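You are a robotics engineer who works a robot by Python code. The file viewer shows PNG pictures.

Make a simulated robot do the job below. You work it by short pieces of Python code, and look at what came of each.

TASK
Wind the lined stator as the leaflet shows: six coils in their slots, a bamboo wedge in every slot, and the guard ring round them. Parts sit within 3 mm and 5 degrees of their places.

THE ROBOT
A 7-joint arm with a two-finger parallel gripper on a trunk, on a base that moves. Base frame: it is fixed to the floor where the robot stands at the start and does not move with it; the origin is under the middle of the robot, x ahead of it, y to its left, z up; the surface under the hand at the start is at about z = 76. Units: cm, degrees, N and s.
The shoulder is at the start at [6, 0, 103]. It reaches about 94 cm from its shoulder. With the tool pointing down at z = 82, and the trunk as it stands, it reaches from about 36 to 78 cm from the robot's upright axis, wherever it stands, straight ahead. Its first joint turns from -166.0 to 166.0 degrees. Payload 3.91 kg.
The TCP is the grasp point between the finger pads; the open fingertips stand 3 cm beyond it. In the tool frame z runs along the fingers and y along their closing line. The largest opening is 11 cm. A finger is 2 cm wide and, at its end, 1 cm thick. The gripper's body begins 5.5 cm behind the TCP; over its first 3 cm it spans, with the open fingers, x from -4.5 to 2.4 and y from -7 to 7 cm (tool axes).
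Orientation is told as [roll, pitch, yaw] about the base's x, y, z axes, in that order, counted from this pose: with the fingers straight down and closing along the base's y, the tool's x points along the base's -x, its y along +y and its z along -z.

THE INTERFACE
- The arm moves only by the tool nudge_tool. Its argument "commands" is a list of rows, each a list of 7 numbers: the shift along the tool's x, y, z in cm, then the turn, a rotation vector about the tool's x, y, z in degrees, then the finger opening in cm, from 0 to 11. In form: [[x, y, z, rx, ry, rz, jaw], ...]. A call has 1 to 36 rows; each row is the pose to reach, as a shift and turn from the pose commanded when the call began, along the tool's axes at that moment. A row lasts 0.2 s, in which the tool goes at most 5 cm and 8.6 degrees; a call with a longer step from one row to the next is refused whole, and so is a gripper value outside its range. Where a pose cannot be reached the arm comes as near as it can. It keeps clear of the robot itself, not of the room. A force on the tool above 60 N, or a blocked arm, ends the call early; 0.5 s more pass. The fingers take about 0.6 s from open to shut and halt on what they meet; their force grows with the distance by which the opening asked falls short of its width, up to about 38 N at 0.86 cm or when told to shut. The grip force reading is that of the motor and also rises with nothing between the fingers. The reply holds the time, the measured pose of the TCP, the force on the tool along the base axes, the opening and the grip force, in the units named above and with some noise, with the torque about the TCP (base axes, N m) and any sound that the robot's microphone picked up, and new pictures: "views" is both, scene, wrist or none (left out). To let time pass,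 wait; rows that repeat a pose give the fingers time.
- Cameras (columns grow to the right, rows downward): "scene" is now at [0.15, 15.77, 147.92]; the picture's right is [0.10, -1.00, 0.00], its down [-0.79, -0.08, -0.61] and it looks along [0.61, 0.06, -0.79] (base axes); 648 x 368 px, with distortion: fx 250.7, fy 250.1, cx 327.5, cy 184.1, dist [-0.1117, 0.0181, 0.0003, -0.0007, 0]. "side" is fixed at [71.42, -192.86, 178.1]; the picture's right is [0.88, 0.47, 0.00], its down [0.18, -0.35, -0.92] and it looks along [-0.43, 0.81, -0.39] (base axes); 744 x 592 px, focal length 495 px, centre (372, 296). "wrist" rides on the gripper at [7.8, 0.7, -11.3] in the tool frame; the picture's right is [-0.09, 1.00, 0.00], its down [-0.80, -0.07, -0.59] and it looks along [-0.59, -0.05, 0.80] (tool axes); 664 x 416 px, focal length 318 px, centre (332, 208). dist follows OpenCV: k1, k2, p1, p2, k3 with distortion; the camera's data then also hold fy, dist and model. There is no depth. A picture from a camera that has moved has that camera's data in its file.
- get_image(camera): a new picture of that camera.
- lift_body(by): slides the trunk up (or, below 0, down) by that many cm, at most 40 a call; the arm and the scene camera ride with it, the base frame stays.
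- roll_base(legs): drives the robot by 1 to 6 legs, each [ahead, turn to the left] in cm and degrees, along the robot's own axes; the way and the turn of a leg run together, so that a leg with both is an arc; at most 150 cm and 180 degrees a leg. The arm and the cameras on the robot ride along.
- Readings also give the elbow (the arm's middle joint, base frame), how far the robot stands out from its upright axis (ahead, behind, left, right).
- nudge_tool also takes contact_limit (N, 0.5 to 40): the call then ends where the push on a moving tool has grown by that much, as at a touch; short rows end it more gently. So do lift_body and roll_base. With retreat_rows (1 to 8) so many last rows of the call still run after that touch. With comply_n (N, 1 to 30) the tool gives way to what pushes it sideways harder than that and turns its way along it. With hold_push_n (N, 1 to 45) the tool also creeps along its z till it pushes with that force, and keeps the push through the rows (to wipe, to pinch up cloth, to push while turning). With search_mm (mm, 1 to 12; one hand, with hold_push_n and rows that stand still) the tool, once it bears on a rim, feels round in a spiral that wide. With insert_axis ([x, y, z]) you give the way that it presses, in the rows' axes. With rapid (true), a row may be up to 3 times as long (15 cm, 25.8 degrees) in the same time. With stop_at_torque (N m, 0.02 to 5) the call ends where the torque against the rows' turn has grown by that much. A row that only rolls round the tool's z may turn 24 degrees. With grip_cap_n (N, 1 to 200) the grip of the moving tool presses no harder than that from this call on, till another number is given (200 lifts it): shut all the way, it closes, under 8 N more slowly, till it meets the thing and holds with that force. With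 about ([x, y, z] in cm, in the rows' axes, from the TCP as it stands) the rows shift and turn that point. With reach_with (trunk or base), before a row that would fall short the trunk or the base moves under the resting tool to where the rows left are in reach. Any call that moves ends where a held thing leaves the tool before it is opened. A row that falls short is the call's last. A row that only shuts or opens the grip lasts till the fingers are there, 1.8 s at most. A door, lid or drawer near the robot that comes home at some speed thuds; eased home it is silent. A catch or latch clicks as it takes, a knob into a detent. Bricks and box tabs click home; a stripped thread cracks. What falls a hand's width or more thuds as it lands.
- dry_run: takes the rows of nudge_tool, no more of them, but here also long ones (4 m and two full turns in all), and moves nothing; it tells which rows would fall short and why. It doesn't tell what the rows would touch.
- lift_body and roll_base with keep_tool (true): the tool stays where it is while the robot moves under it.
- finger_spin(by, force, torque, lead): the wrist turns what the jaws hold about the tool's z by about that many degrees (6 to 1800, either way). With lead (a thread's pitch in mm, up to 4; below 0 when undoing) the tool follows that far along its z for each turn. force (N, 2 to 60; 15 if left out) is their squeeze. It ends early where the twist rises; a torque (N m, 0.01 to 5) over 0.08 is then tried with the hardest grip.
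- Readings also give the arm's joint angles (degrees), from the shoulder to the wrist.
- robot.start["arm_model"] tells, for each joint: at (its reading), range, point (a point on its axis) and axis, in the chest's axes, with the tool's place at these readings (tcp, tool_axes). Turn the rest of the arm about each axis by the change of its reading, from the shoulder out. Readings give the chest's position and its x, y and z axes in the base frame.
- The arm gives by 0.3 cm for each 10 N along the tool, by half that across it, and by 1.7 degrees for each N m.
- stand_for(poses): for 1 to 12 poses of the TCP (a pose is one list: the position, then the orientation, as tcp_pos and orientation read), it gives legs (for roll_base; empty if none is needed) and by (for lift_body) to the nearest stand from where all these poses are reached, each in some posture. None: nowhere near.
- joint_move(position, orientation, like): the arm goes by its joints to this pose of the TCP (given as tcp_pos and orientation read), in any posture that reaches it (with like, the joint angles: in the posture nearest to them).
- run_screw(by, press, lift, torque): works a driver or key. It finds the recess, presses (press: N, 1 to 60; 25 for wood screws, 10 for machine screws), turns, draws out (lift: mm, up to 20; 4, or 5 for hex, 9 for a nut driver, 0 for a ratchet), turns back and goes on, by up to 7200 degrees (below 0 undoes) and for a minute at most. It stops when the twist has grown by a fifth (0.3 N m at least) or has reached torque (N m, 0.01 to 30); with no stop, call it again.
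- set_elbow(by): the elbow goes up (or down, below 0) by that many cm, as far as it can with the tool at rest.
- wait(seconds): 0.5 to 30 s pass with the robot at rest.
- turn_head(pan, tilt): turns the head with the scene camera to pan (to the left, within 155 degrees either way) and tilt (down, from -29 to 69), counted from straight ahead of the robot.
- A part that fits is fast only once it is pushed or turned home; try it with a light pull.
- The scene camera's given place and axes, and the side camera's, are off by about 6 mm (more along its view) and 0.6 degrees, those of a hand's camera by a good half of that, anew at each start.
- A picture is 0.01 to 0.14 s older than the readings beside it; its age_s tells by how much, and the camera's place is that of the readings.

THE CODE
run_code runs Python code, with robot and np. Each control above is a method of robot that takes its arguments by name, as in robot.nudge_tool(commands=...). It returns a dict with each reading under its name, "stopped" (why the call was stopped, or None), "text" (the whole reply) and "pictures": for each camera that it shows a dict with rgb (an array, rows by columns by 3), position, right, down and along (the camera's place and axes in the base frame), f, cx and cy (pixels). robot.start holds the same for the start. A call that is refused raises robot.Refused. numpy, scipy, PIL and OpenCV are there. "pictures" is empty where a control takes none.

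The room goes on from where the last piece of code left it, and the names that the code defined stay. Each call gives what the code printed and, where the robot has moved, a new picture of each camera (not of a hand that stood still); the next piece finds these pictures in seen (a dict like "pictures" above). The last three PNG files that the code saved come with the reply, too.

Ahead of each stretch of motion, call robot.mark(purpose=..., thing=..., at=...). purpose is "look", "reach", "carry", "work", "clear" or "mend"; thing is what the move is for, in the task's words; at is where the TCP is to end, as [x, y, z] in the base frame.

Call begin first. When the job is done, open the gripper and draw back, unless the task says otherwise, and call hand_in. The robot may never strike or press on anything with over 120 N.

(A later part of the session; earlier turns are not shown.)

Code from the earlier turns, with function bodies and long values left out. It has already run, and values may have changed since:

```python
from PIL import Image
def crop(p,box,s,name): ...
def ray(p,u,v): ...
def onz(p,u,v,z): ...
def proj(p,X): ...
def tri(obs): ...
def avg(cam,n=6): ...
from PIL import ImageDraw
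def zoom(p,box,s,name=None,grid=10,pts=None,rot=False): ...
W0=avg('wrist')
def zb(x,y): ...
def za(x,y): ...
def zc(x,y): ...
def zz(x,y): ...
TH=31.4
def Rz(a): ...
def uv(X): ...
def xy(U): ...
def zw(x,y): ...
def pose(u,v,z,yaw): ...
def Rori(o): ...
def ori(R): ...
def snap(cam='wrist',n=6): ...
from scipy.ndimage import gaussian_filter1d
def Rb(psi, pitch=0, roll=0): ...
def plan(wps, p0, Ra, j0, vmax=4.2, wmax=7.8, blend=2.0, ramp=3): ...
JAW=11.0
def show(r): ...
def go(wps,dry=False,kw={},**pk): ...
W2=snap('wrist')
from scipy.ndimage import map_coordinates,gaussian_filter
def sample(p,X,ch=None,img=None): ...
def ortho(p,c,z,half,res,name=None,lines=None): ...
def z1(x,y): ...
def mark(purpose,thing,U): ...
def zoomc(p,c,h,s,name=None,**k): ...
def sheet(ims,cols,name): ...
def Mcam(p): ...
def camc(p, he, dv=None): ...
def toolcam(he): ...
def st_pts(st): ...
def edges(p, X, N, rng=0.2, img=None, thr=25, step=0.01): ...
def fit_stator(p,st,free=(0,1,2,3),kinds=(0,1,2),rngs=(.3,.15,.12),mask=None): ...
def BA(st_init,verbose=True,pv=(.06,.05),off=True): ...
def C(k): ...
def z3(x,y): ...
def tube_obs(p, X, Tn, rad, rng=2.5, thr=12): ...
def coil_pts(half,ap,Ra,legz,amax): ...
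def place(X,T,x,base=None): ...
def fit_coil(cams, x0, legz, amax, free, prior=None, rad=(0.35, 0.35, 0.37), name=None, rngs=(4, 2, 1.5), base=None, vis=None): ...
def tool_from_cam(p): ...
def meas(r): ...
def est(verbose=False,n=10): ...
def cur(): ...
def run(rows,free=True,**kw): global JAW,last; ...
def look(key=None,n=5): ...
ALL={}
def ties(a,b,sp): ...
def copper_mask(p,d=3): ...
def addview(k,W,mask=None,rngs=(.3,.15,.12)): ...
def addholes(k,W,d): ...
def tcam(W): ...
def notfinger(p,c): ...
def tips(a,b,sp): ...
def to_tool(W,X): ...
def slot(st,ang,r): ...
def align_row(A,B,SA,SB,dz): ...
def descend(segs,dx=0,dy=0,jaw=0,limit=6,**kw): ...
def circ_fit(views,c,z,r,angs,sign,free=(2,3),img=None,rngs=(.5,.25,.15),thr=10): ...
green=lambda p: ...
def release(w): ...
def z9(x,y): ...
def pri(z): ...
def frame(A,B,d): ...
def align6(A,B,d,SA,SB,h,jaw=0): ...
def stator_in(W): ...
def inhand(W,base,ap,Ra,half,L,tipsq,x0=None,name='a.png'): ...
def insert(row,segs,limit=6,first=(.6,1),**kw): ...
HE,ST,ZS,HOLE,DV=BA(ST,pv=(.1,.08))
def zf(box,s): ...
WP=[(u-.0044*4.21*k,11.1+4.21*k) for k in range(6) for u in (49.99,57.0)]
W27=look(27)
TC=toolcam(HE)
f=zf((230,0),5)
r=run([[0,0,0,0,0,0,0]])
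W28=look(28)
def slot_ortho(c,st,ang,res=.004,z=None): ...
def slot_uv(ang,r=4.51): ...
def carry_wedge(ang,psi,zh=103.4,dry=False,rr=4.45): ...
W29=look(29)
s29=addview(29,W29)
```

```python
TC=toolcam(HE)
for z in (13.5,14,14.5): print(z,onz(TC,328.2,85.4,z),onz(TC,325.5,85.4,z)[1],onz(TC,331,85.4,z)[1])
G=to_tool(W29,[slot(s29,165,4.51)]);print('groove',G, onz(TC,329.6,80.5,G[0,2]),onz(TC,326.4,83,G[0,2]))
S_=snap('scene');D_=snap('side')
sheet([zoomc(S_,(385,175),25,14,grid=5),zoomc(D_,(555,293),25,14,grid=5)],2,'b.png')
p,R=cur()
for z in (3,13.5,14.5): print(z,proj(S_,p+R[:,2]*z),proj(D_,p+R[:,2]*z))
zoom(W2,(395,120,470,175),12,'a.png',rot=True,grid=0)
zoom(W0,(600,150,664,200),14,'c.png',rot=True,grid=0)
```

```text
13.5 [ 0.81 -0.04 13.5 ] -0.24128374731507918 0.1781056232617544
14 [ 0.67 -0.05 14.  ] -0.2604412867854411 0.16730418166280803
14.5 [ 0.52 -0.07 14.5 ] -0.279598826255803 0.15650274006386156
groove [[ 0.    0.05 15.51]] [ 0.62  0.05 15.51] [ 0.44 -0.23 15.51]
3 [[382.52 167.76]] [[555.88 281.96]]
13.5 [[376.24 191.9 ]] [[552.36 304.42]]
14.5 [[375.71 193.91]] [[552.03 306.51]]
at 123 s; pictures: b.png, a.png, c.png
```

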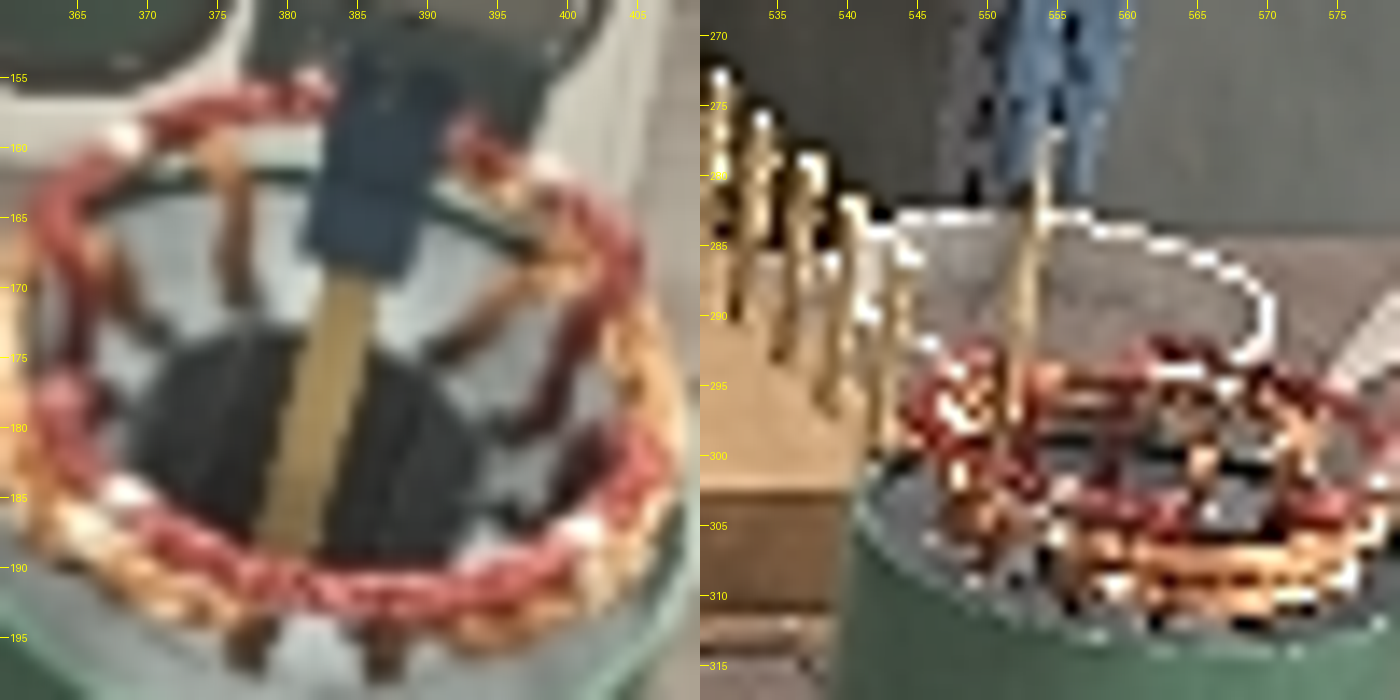

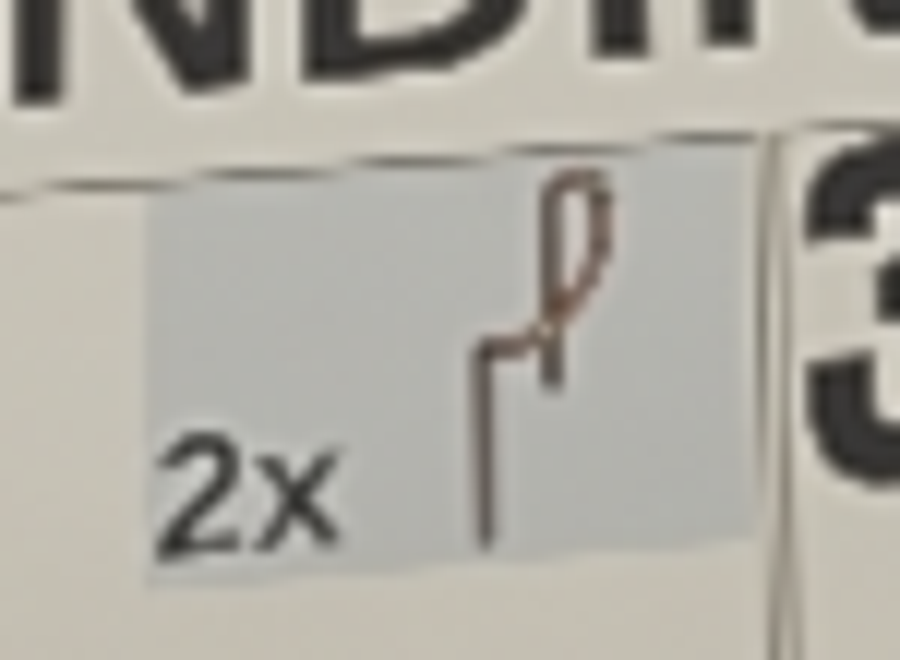

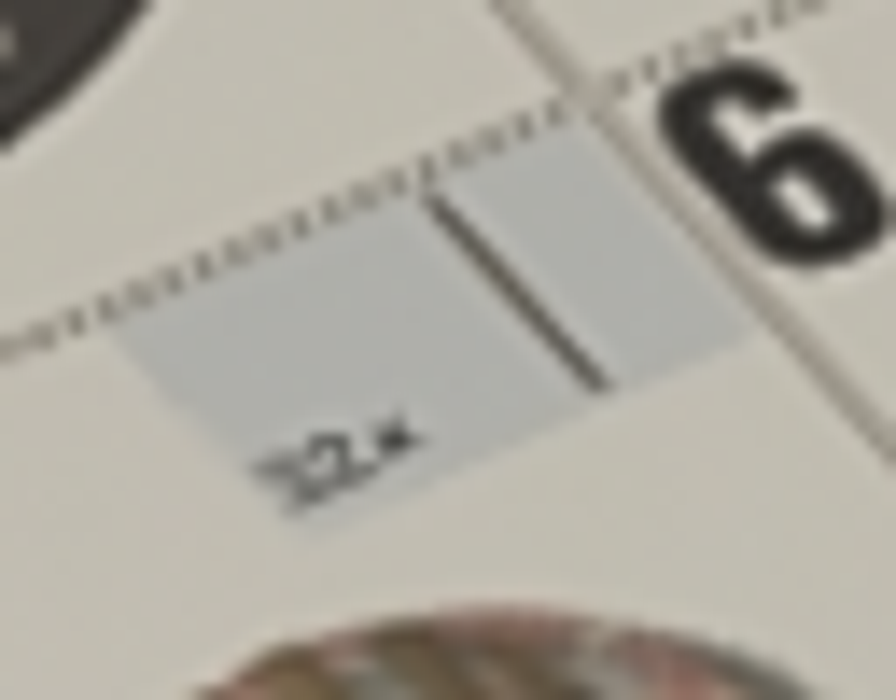

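```python
def insert_wedge(dx,dy,h,zend,limit=4,rz=0):
    # h: present height of the wedge's end over the core
    z0=uv(cur()[0])[2];d0=max(h-.45,.05);rest=z0-d0-1.0-zend
    return insert([float(dx),float(dy),float(d0),0,0,float(rz),0],[(1.0,.2),(rest,.5)],limit=limit)
r=insert_wedge(.03,.12,1.0,95.0)
W30=look(30)
zoomc(W30,(326,110),45,10,'b.png',grid=5)
```

```text
t 127.3 uvz [ 51.23 -10.36  94.99] rpy 0.1 -0.1 psi 75.2 F [-0.13  1.13 -1.7 ] T [ 0.11 -0.02  0.03] w 0.32 37.8 stop None
  > joints allow a turn about the tool's z of: [300.0, -170.0]
at 127 s; pictures: scene, wrist, side, b.png
```

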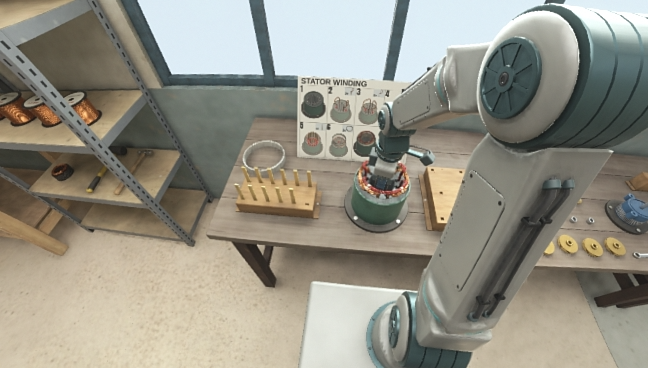

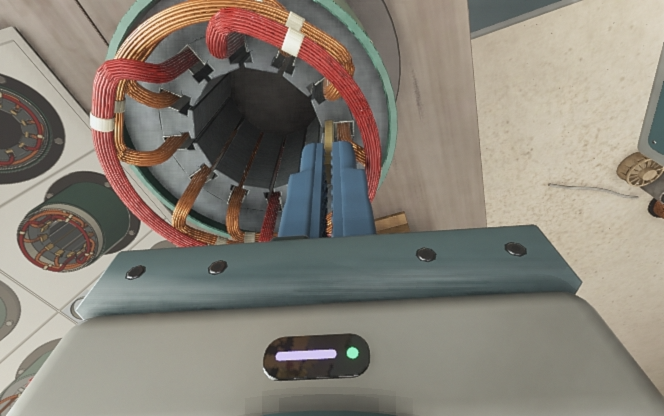

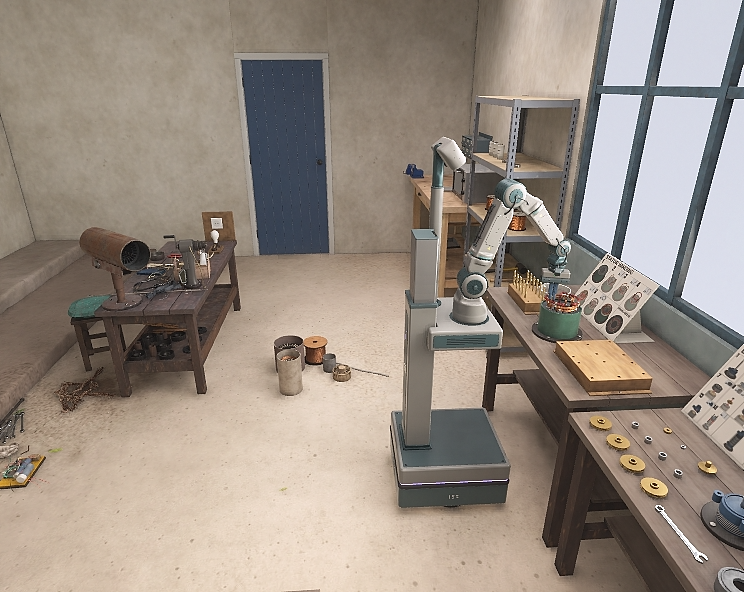

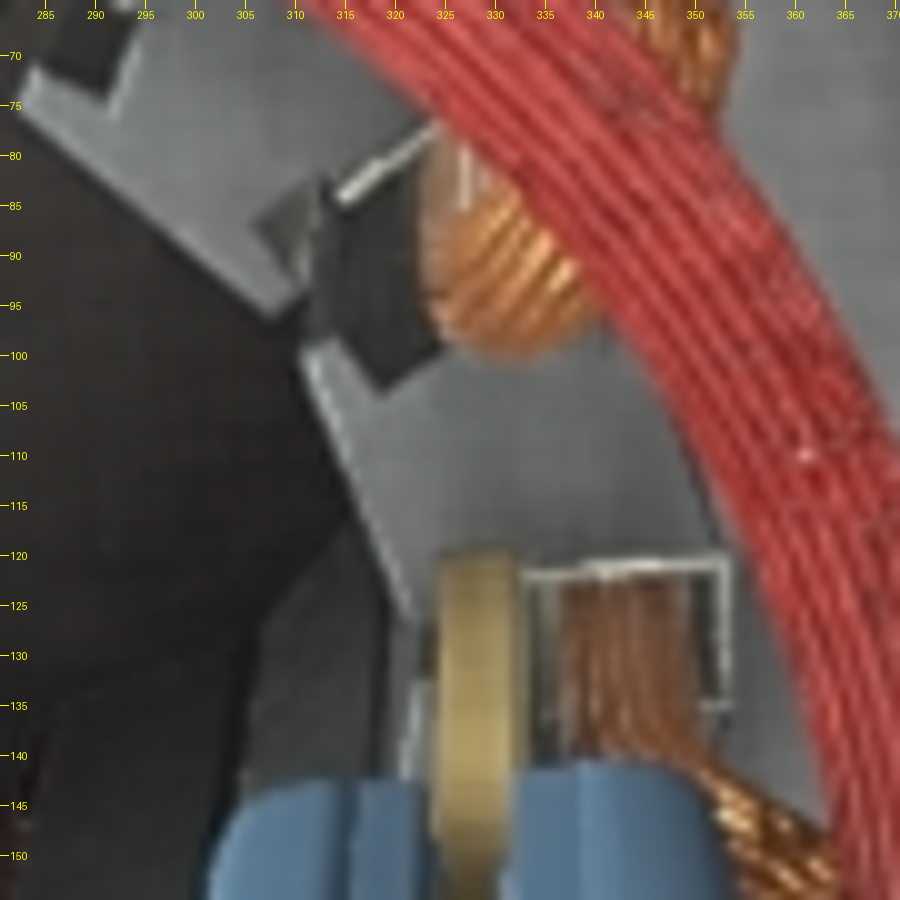

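```python
mark('clear','bamboo wedge',[*slot_uv(165),98])
release(1.1)
W31=look(31)
zoomc(W31,(326,125),45,10,'b.png',grid=5)
```

```text
t 127.9 uvz [ 51.23 -10.36  94.98] rpy 0.1 -0.1 psi 75.2 F [ 0.03 -0.14 -0.1 ] T [-0.01  0.01  0.01] w 1.11 0.1 stop None
  > mean force: [0.16, 1.06, -0.33]
  > joints allow a turn about the tool's z of: [300.0, -170.0]
at 128 s; pictures: scene, wrist, side, b.png
```

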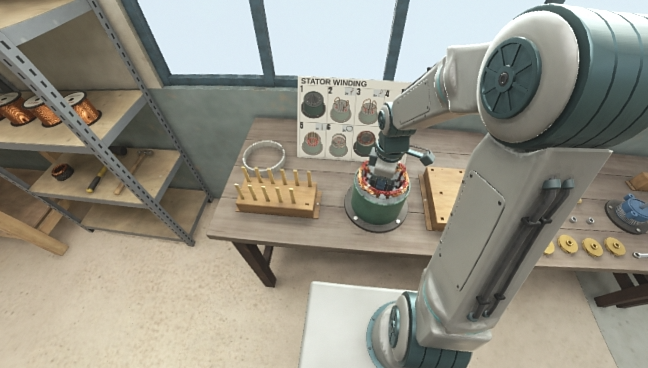

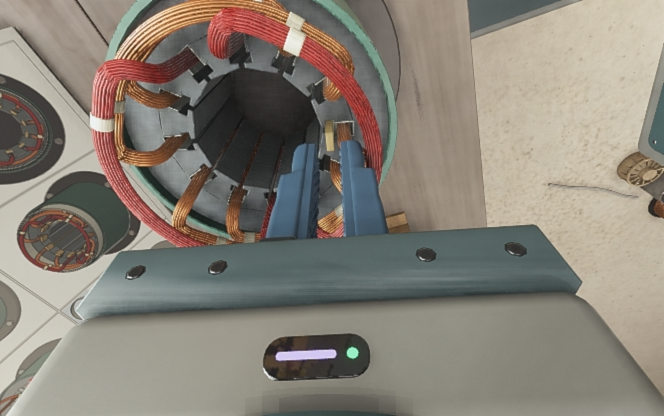

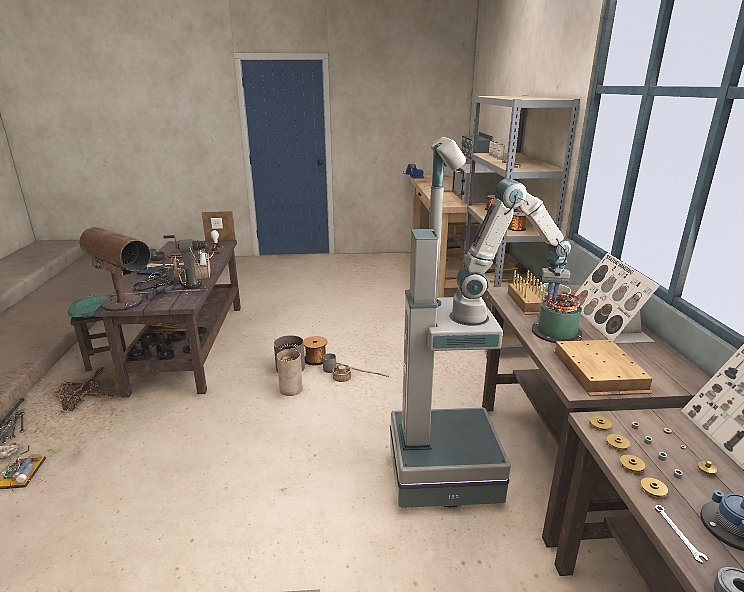

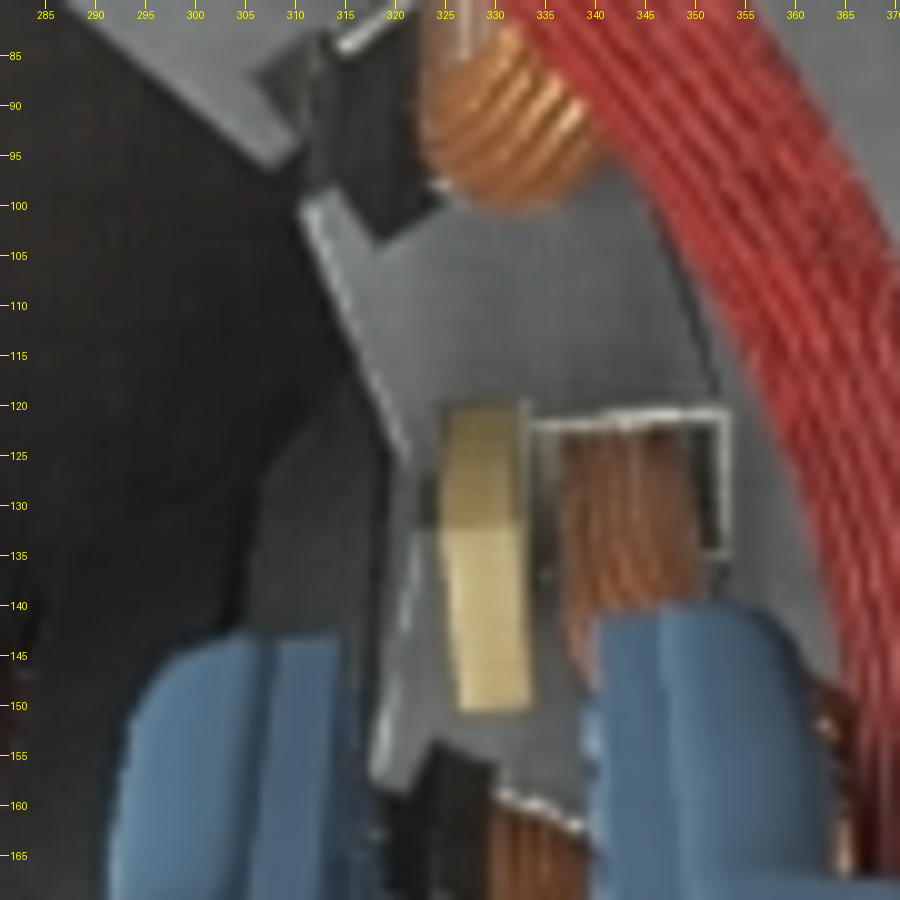

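```python
TC=toolcam(HE)
def onx(p,u,v,x): o,d=ray(p,u,v);return o+d*(x-o[0])/d[0]
zc_=uv(cur()[0])[2]-ST[2];b=onz(TC,328.5,119.8,zc_);t=onx(TC,328.5,132.2,b[0]-.04);print('proud by',zc_-t[2],b,t,onz(TC,330,150.3,t[2]))
def fetch_wedge(k,psi=90):
    mark('reach','bamboo wedge',[*WP[k],90.55])
    p,R=cur();U=uv(p);w=np.array(WP[k]);dirn=U[:2]-w;dirn/=np.linalg.norm(dirn)
    go([(xy([U[0],U[1],max(U[2]+1.8,97.6)]),None,JAW,2.5),(xy([*(w+dirn*3),97]),Rb(psi+.25),1.8),(xy([*w,94.5]),None,1.8,3),(xy([*w,90.55]),None,1.8,2.2)],blend=1.8)
    r=run([[0,0,0,0,0,0,0]]);assert .2<r['width']<.6,r['width']
    return (uv(cur()[0])[2]+uv(r['tcp_pos'])[2])/2
def wedge_tip(W):
    im=W['rgb'].astype(float);Y=(im[...,0]+im[...,1])/2-im[...,2];L=im.mean(2)
    yc=Y[60:125,326:331].mean(1);ref=np.median(yc[45:]);i=len(yc)-1
    while i>0 and yc[i]>ref*.4: i-=1
    r0=60+i+.5;s=np.arange(r0-2.5,r0+2.5,.05)
    F=(im[...,0]+im[...,1])/2-.3*im[...,2]
    pr=np.mean([map_coordinates(F,[s,s*0+c],order=3) for c in (327.2,328.2,329.2)],0);row=s[gaussian_filter1d(pr,8,order=1).argmax()]
    c=np.arange(321,336,.05);pr=np.mean([map_coordinates(F,[c*0+row+o,c],order=3) for o in (1.5,2.5,3.5)],0);g=gaussian_filter1d(pr,8,order=1)
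    return row,c[g.argmax()],c[g.argmin()]
def measure_wedge(key,ang,zg,show_=True):
    W=look(key);s=stator_in(W);TC=toolcam(HE);row,cl,cr=wedge_tip(W);zt=zg-76.05
    tip=onz(TC,(cl+cr)/2,row,zt)-[.55,0,0];G=to_tool(W,[slot(s,ang,4.51)])[0]
    e=to_tool(W,[slot(s,ang,5.51)])[0]-G;yaw=np.degrees(np.arctan2(-e[0]*np.sign(e[1]),abs(e[1])))
    n=cur()[1].T@np.array([0,0,-1.]);h=G[2]-tip[2];dl=G-n*h-tip
    print('stator',s[:4],'tip px',round(row,2),round(cl,2),round(cr,2),'tip',tip,'groove',G,'shift',dl[:2],'h',round(h,2),'yaw',round(yaw,2))
    a=np.radians(ang+s[3]);er=xy([np.cos(a),np.sin(a),0]);et=xy([-np.sin(a),np.cos(a),0]);g0=slot(s,ang,4.51)
    pts=np.r_[proj(camc(W,HE),[g0+er*i*.25+et*j*.6 for i in (-1,1) for j in (-1,1)]),[[cl,row],[cr,row]]]
    if show_: zoomc(W,(328,90),20,16,'b.png',grid=5,pts=pts)
    return dl[0],dl[1],h,yaw
print(wedge_tip(W29))
zg=fetch_wedge(1)
carry_wedge(345,75)
M=measure_wedge(32,345,zg)
```

```text
proud by 1.744059989080359 [ 0.6  -0.01  7.09] [ 0.56 -0.01  5.34] [-0.57 -0.02  5.34]
(np.float64(85.54999999999986), np.float64(325.25000000000097), np.float64(331.2000000000023))
t 130.5 uvz [57.02 11.06 90.5 ] rpy 0.1 -0.1 psi 90.0 F [ 0.09 -0.05 -0.5 ] T [ 0.01 -0.03  0.  ] w 1.8 0.0 stop None
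  > joints allow a turn about the tool's z of: [280.0, -160.0]
t 131.1 uvz [57.01 11.07 90.51] rpy 0.1 0.0 psi 90.0 F [-0.77 -0.11 -0.4 ] T [-0.01  0.04 -0.01] w 0.28 38.3 stop None
  > mean force: [-0.45, -0.11, -0.22]
  > joints allow a turn about the tool's z of: [280.0, -160.0]
t 134.4 uvz [ 59.86 -12.65 103.49] rpy -0.1 0.1 psi 75.3 F [-1.65  0.18 -0.2 ] T [-0.02 -0.01  0.  ] w 0.28 37.9 stop None
  > joints allow a turn about the tool's z of: [300.0, -110.0]
stator [ 55.43 -11.56  87.98   0.27] tip px 87.7 324.45 331.35 tip [-0.19 -0.1  14.45] groove [-0.05 -0.02 15.5 ] shift [0.14 0.08] h 1.05 yaw 0.23
at 134 s; pictures: scene, wrist, side, b.png
```

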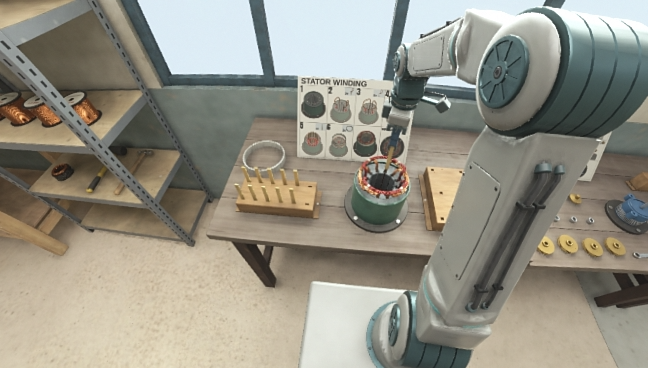

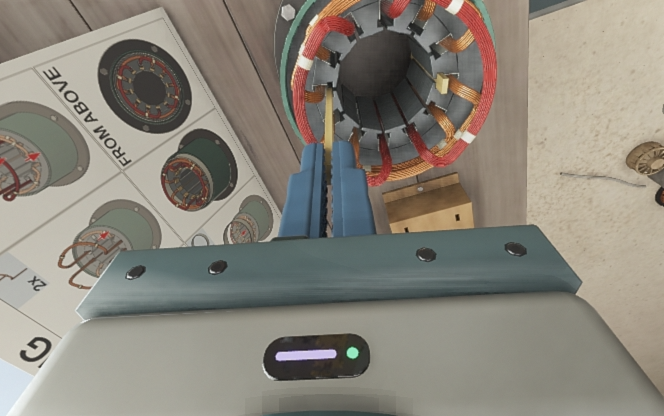

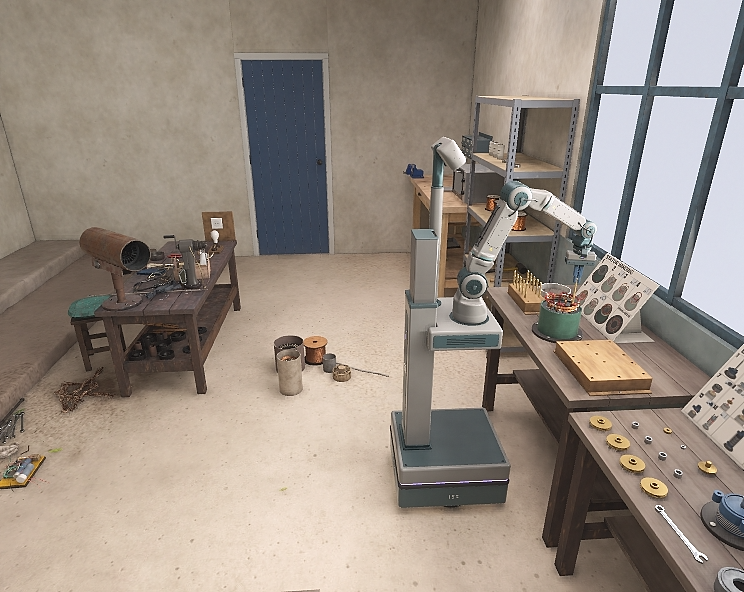

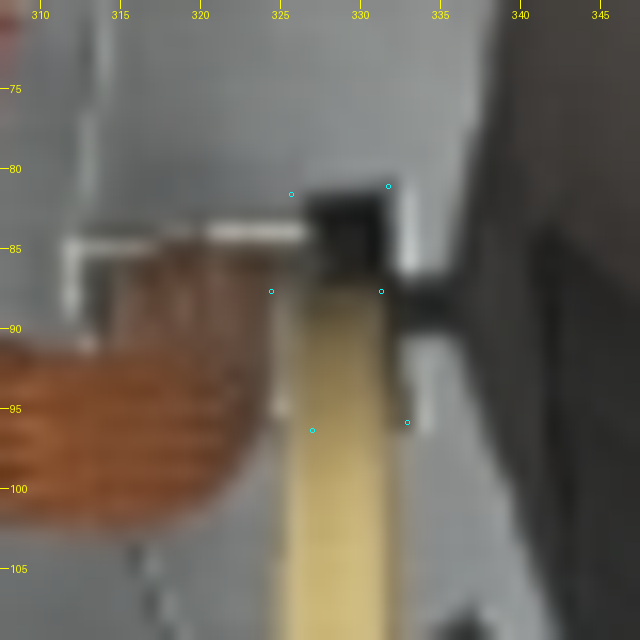

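```python
from scipy.stats import theilslopes
_wt=wedge_tip
def wedge_tip(W):
    row,_,_=_wt(W);im=W['rgb'].astype(float);F=(im[...,0]+im[...,1])/2-.3*im[...,2]
    rows=np.arange(int(row)+3,138);Ls=[];Rs=[]
    for y in rows:
        c=np.arange(322,335,.05);g=gaussian_filter1d(map_coordinates(F,[c*0+y,c],order=3),8,order=1)
        Ls.append(c[np.where(c<328,g,-9).argmax()]);Rs.append(c[np.where(c>328,g,9).argmin()])
    ev=lambda v:(lambda s:s[0]*row+np.median(np.array(v)-s[0]*rows))(theilslopes(v,rows))
    return row,ev(Ls),ev(Rs)
print(wedge_tip(W29))
M=measure_wedge(32,345,zg)
W32=ALL[32];s=stator_in(W32);c=camc(W32,HE);a=np.radians(165+s[3]);er=xy([np.cos(a),np.sin(a),0]);et=xy([-np.sin(a),np.cos(a),0]);g0=slot(s,165,4.51)
zoomc(W32,(443,84),18,20,'a.png',grid=5,pts=proj(c,[g0+er*i*.2+et*j*.55+[0,0,1.55] for i in (-1,1) for j in (-1,1)]))
```

```text
(np.float64(85.54999999999986), np.float64(325.18031250000075), np.float64(331.36040000000213))
stator [ 55.43 -11.56  87.98   0.27] tip px 87.7 325.5 331.29 tip [-0.19 -0.06 14.45] groove [-0.05 -0.02 15.5 ] shift [0.14 0.04] h 1.05 yaw 0.23
at 134 s; pictures: b.png, a.png
```

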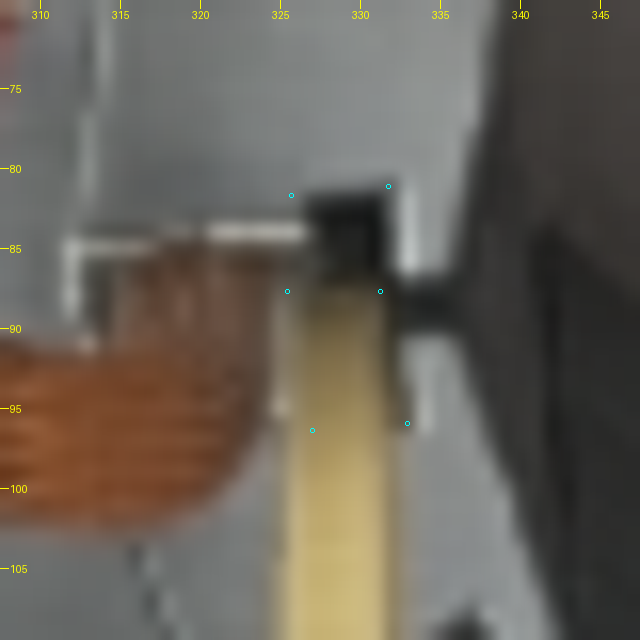

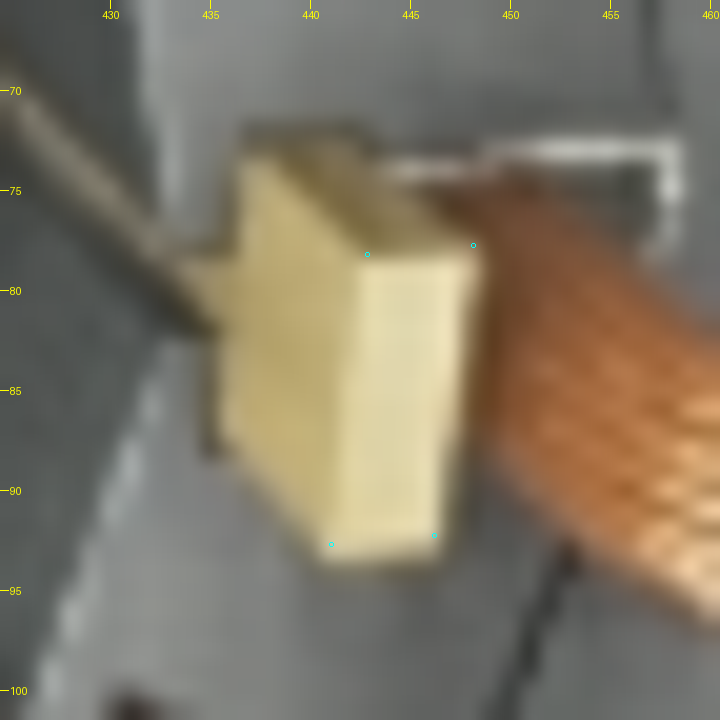

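```python
SEQ=[(165,75),(345,75),(135,45),(315,45),(105,15),(285,15),(195,105),(15,105),(225,135),(45,135),(255,165),(75,165)]
def finish_wedge(i,M):
    ang=SEQ[i][0];zend=95.85 if ang in (75,105,255,285) else 95.0
    r=insert_wedge(M[0],M[1],M[2],zend)
    if r['stopped']: look('stop');zoomc(ALL['stop'],(328,100),35,12,'a.png',grid=5);return False
    mark('clear','bamboo wedge',[*slot_uv(ang),98]);release(1.1)
    W=look('rel%d'%i,3);zoomc(W,(328,130),35,10,'a.png',grid=5);return True
def next_wedge(i):
    global zg
    zg=fetch_wedge(i);carry_wedge(*SEQ[i]);return measure_wedge('hov%d'%i,SEQ[i][0],zg)
if finish_wedge(1,(M[0],M[1]+.01,M[2])): M=next_wedge(2)
```

```text
t 138.1 uvz [ 59.97 -12.66  98.32] rpy -0.1 -0.6 psi 75.4 F [ 0.35  1.54 -0.7 ] T [ 0.16 -0.    0.01] w 0.28 38.3 stop stopped in row 16: the force on the tool changed by as much as was asked; the commanded pose now lies on the row's line, as far along as the tool got
  > joints allow a turn about the tool's z of: [300.0, -150.0]
  > stopped in row 16: the force on the tool changed by as much as was asked; the commanded pose now lies on the row's line, as far along as the tool got
at 138 s; pictures: scene, wrist, side, a.png
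```

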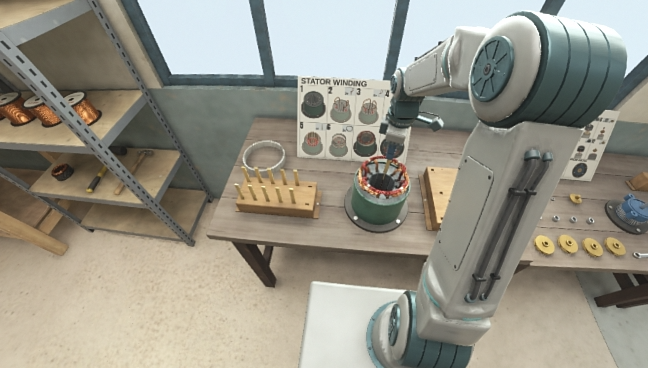

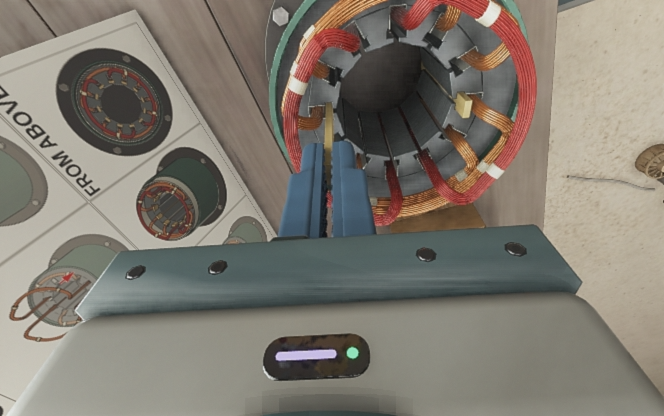

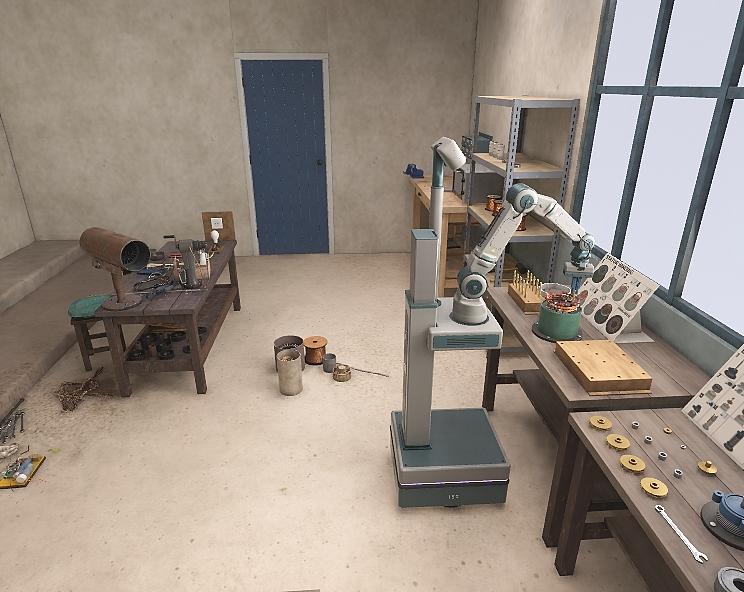

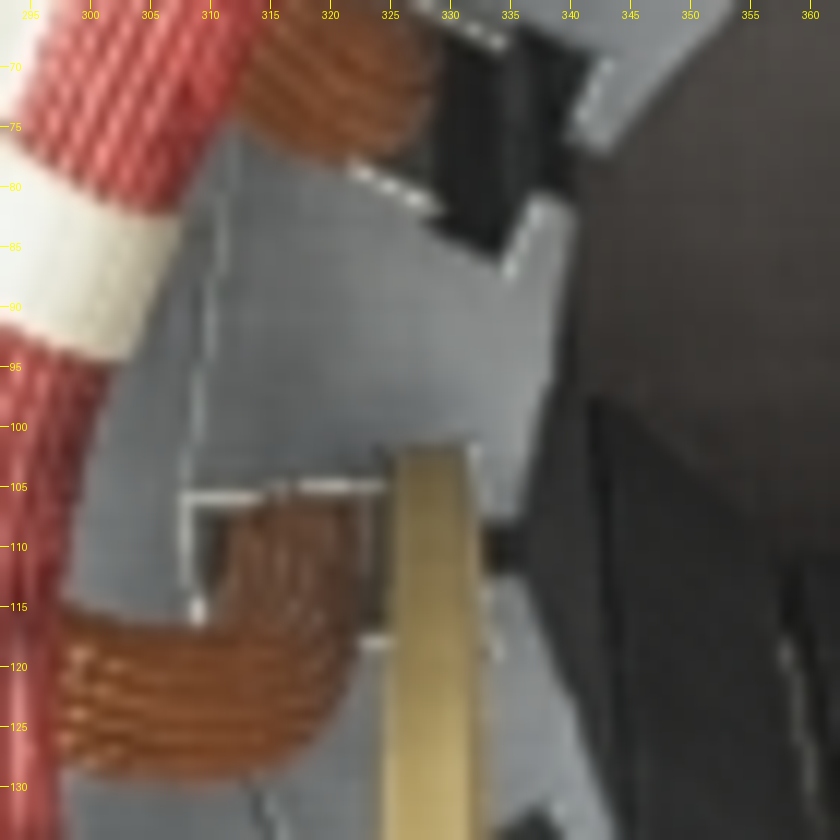

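```python
sheet([zoom(W,(312,135,346,200),13,grid=5) for W in (W29,ALL[32],ALL['stop'])],3,'a.png')
TC=toolcam(HE)
print([ (r_,onz(TC,329,r_,1.7)[0].round(2)) for r_ in (160,163,166,180,183,186)])
```

```text
[(160, np.float64(0.76)), (163, np.float64(0.6)), (166, np.float64(0.44)), (180, np.float64(-0.34)), (183, np.float64(-0.51)), (186, np.float64(-0.69))]
at 138 s; pictures: a.png
```

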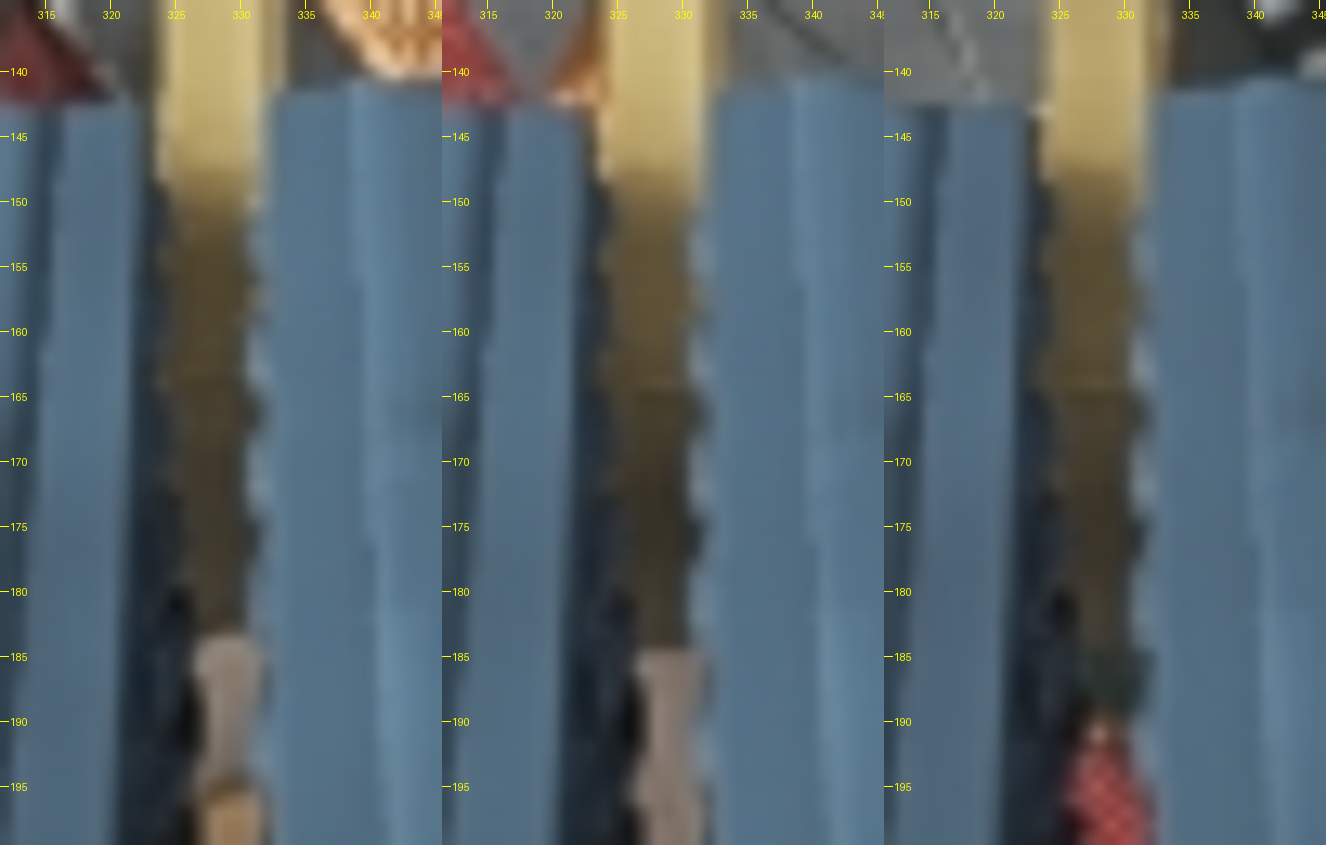

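```python
z0=uv(cur()[0])[2]
r=insert([-.13,0,.3,0,0,0,0],[(z0-.3-95.0,.5)],limit=8,first=(1,))
if not r['stopped']:
    mark('clear','bamboo wedge',[*slot_uv(345),98]);release(1.1)
    W=look('rel1',3);zoomc(W,(328,130),35,10,'a.png',grid=5)
```

```text
t 139.9 uvz [ 59.94 -12.53  95.01] rpy -0.3 0.0 psi 75.3 F [-0.81  0.02 -0.6 ] T [ 0.03  0.04 -0.01] w 0.28 38.0 stop None
  > joints allow a turn about the tool's z of: [300.0, -150.0]
t 140.5 uvz [ 60.05 -12.77  94.96] rpy -0.3 0.0 psi 75.3 F [-0.24 -0.2   0.  ] T [ 0.01  0.02 -0.05] w 1.1 0.1 stop None
  > mean force: [-0.49, 0.48, -0.05]
  > joints allow a turn about the tool's z of: [300.0, -150.0]
at 141 s; pictures: scene, wrist, side, a.png
```

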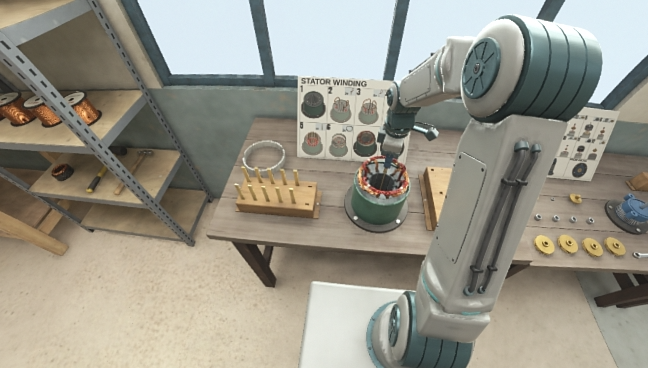

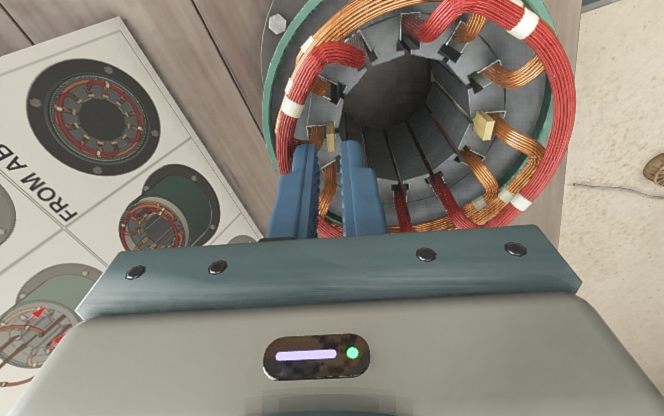

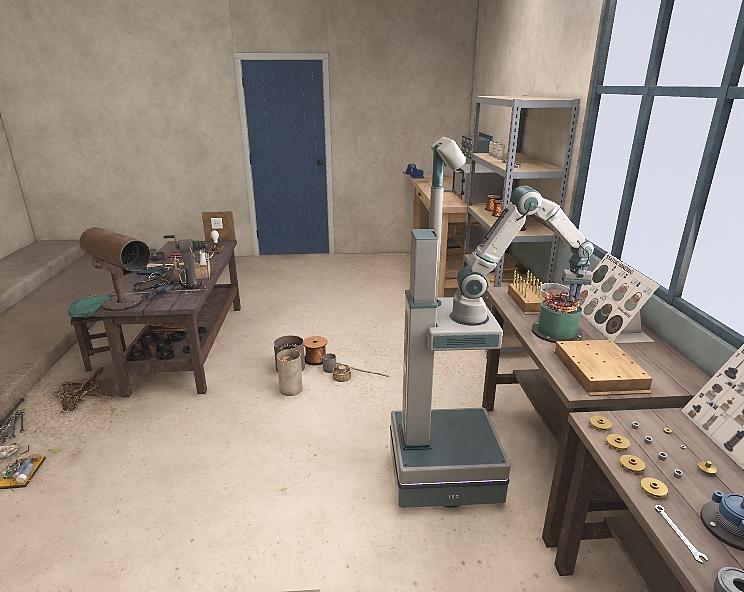

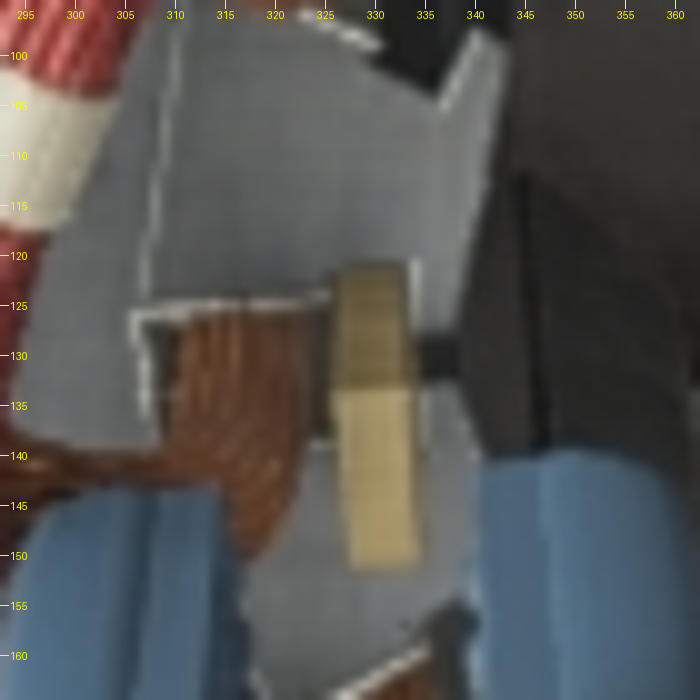

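```python
def wedge_top(W):
    im=W['rgb'].astype(float);s=np.arange(176,192,.05)
    pr=np.mean([np.stack([map_coordinates(im[...,k],[s,s*0+c],order=3) for k in range(3)],1) for c in (328,328.8,329.5)],0)
    g=np.linalg.norm(gaussian_filter1d(pr,8,axis=0,order=1),axis=1);return s[g.argmax()],g.max()*20
def measure_wedge(key,ang,zg,top=None,tipo=None):
    W=look(key);s=stator_in(W);TC=toolcam(HE);row,cl,cr=wedge_tip(W) if tipo is None else tipo;zt=zg-76.2
    tip=onz(TC,(cl+cr)/2,row,zt)-[.55,0,0];tr,tg_=wedge_top(W) if top is None else (top,99)
    tp=onz(TC,329,tr,zg-88.85)+[.55,0,0];d=np.array([np.clip(tip[0]-tp[0],-.25,.25),-.02,12.7])
    a=np.radians(ang+s[3]);er=xy([np.cos(a),np.sin(a),0]);et=xy([-np.sin(a),np.cos(a),0]);g0=slot(s,ang,4.51)
    S2=to_tool(W,[g0+et*.55,g0-et*.55]);S2=S2[np.argsort(-S2[:,0])];G=S2.mean(0);h=G[2]-tip[2]
    rw=align6(tip+[.55,0,0],tip-[.55,0,0],d,S2[0],S2[1],.6)
    print('stator',s[:4],'tip px',round(row,2),round(cl,2),round(cr,2),'top px',round(tr,1),round(tg_),'tip',tip,'top x',round(tp[0],2),'groove',G,'h',round(h,2),'row',np.round(rw,2))
    pts=np.r_[proj(camc(W,HE),[g0+er*i*.25+et*j*.6 for i in (-1,1) for j in (-1,1)]),[[cl,row],[cr,row]]]
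    sheet([zoomc(W,(328,90),20,16,grid=5,pts=pts),zoomc(W,(328,178),16,20,grid=5,pts=[(329,tr)])],2,'b.png')
    return rw
def finish_wedge(i,rw,limit=7):
    ang=SEQ[i][0];zend=95.85 if ang in (75,105,255,285) else 95.0
    z0=uv(cur()[0])[2]-rw[2]
    r=insert(rw,[(1.0,.2),(z0-1.0-zend,.5)],limit=limit)
    if r['stopped']: look('stop');zoomc(ALL['stop'],(328,100),35,12,'a.png',grid=5);return False
    mark('clear','bamboo wedge',[*slot_uv(ang),98]);release(1.1)
    W=look('rel%d'%i,3);zoomc(W,(328,130),35,10,'a.png',grid=5);return True
M=next_wedge(2)
```

```text
t 143.5 uvz [50.25 15.21 90.31] rpy 0.3 -0.1 psi 90.0 F [ 0.73 -0.33 -0.4 ] T [0.   0.02 0.  ] w 1.81 0.1 stop None
  > joints allow a turn about the tool's z of: [270.0, -170.0]
t 144.1 uvz [50.24 15.25 90.29] rpy 0.3 -0.1 psi 90.0 F [-0.33 -0.15  0.6 ] T [-0.04  0.01  0.  ] w 0.3 38.3 stop None
  > mean force: [-0.47, 0.19, 0.14]
  > joints allow a turn about the tool's z of: [270.0, -170.0]
t 147.4 uvz [ 52.4   -8.38 103.69] rpy -0.1 -0.1 psi 45.6 F [0.36 0.01 0.9 ] T [ 0.   -0.01 -0.01] w 0.3 38.4 stop None
  > joints allow a turn about the tool's z of: [210.0, -140.0]
stator [ 55.54 -11.4   87.94   0.3 ] tip px 88.45 324.3 330.88 top px 187.4 105 tip [-0.15 -0.12 14.14] top x -0.08 groove [-0.04  0.07 15.61] h 1.47 row [ 0.04  0.15  0.87 -0.15  0.31  0.32  0.  ]
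at 147 s; pictures: scene, wrist, side, b.png
```

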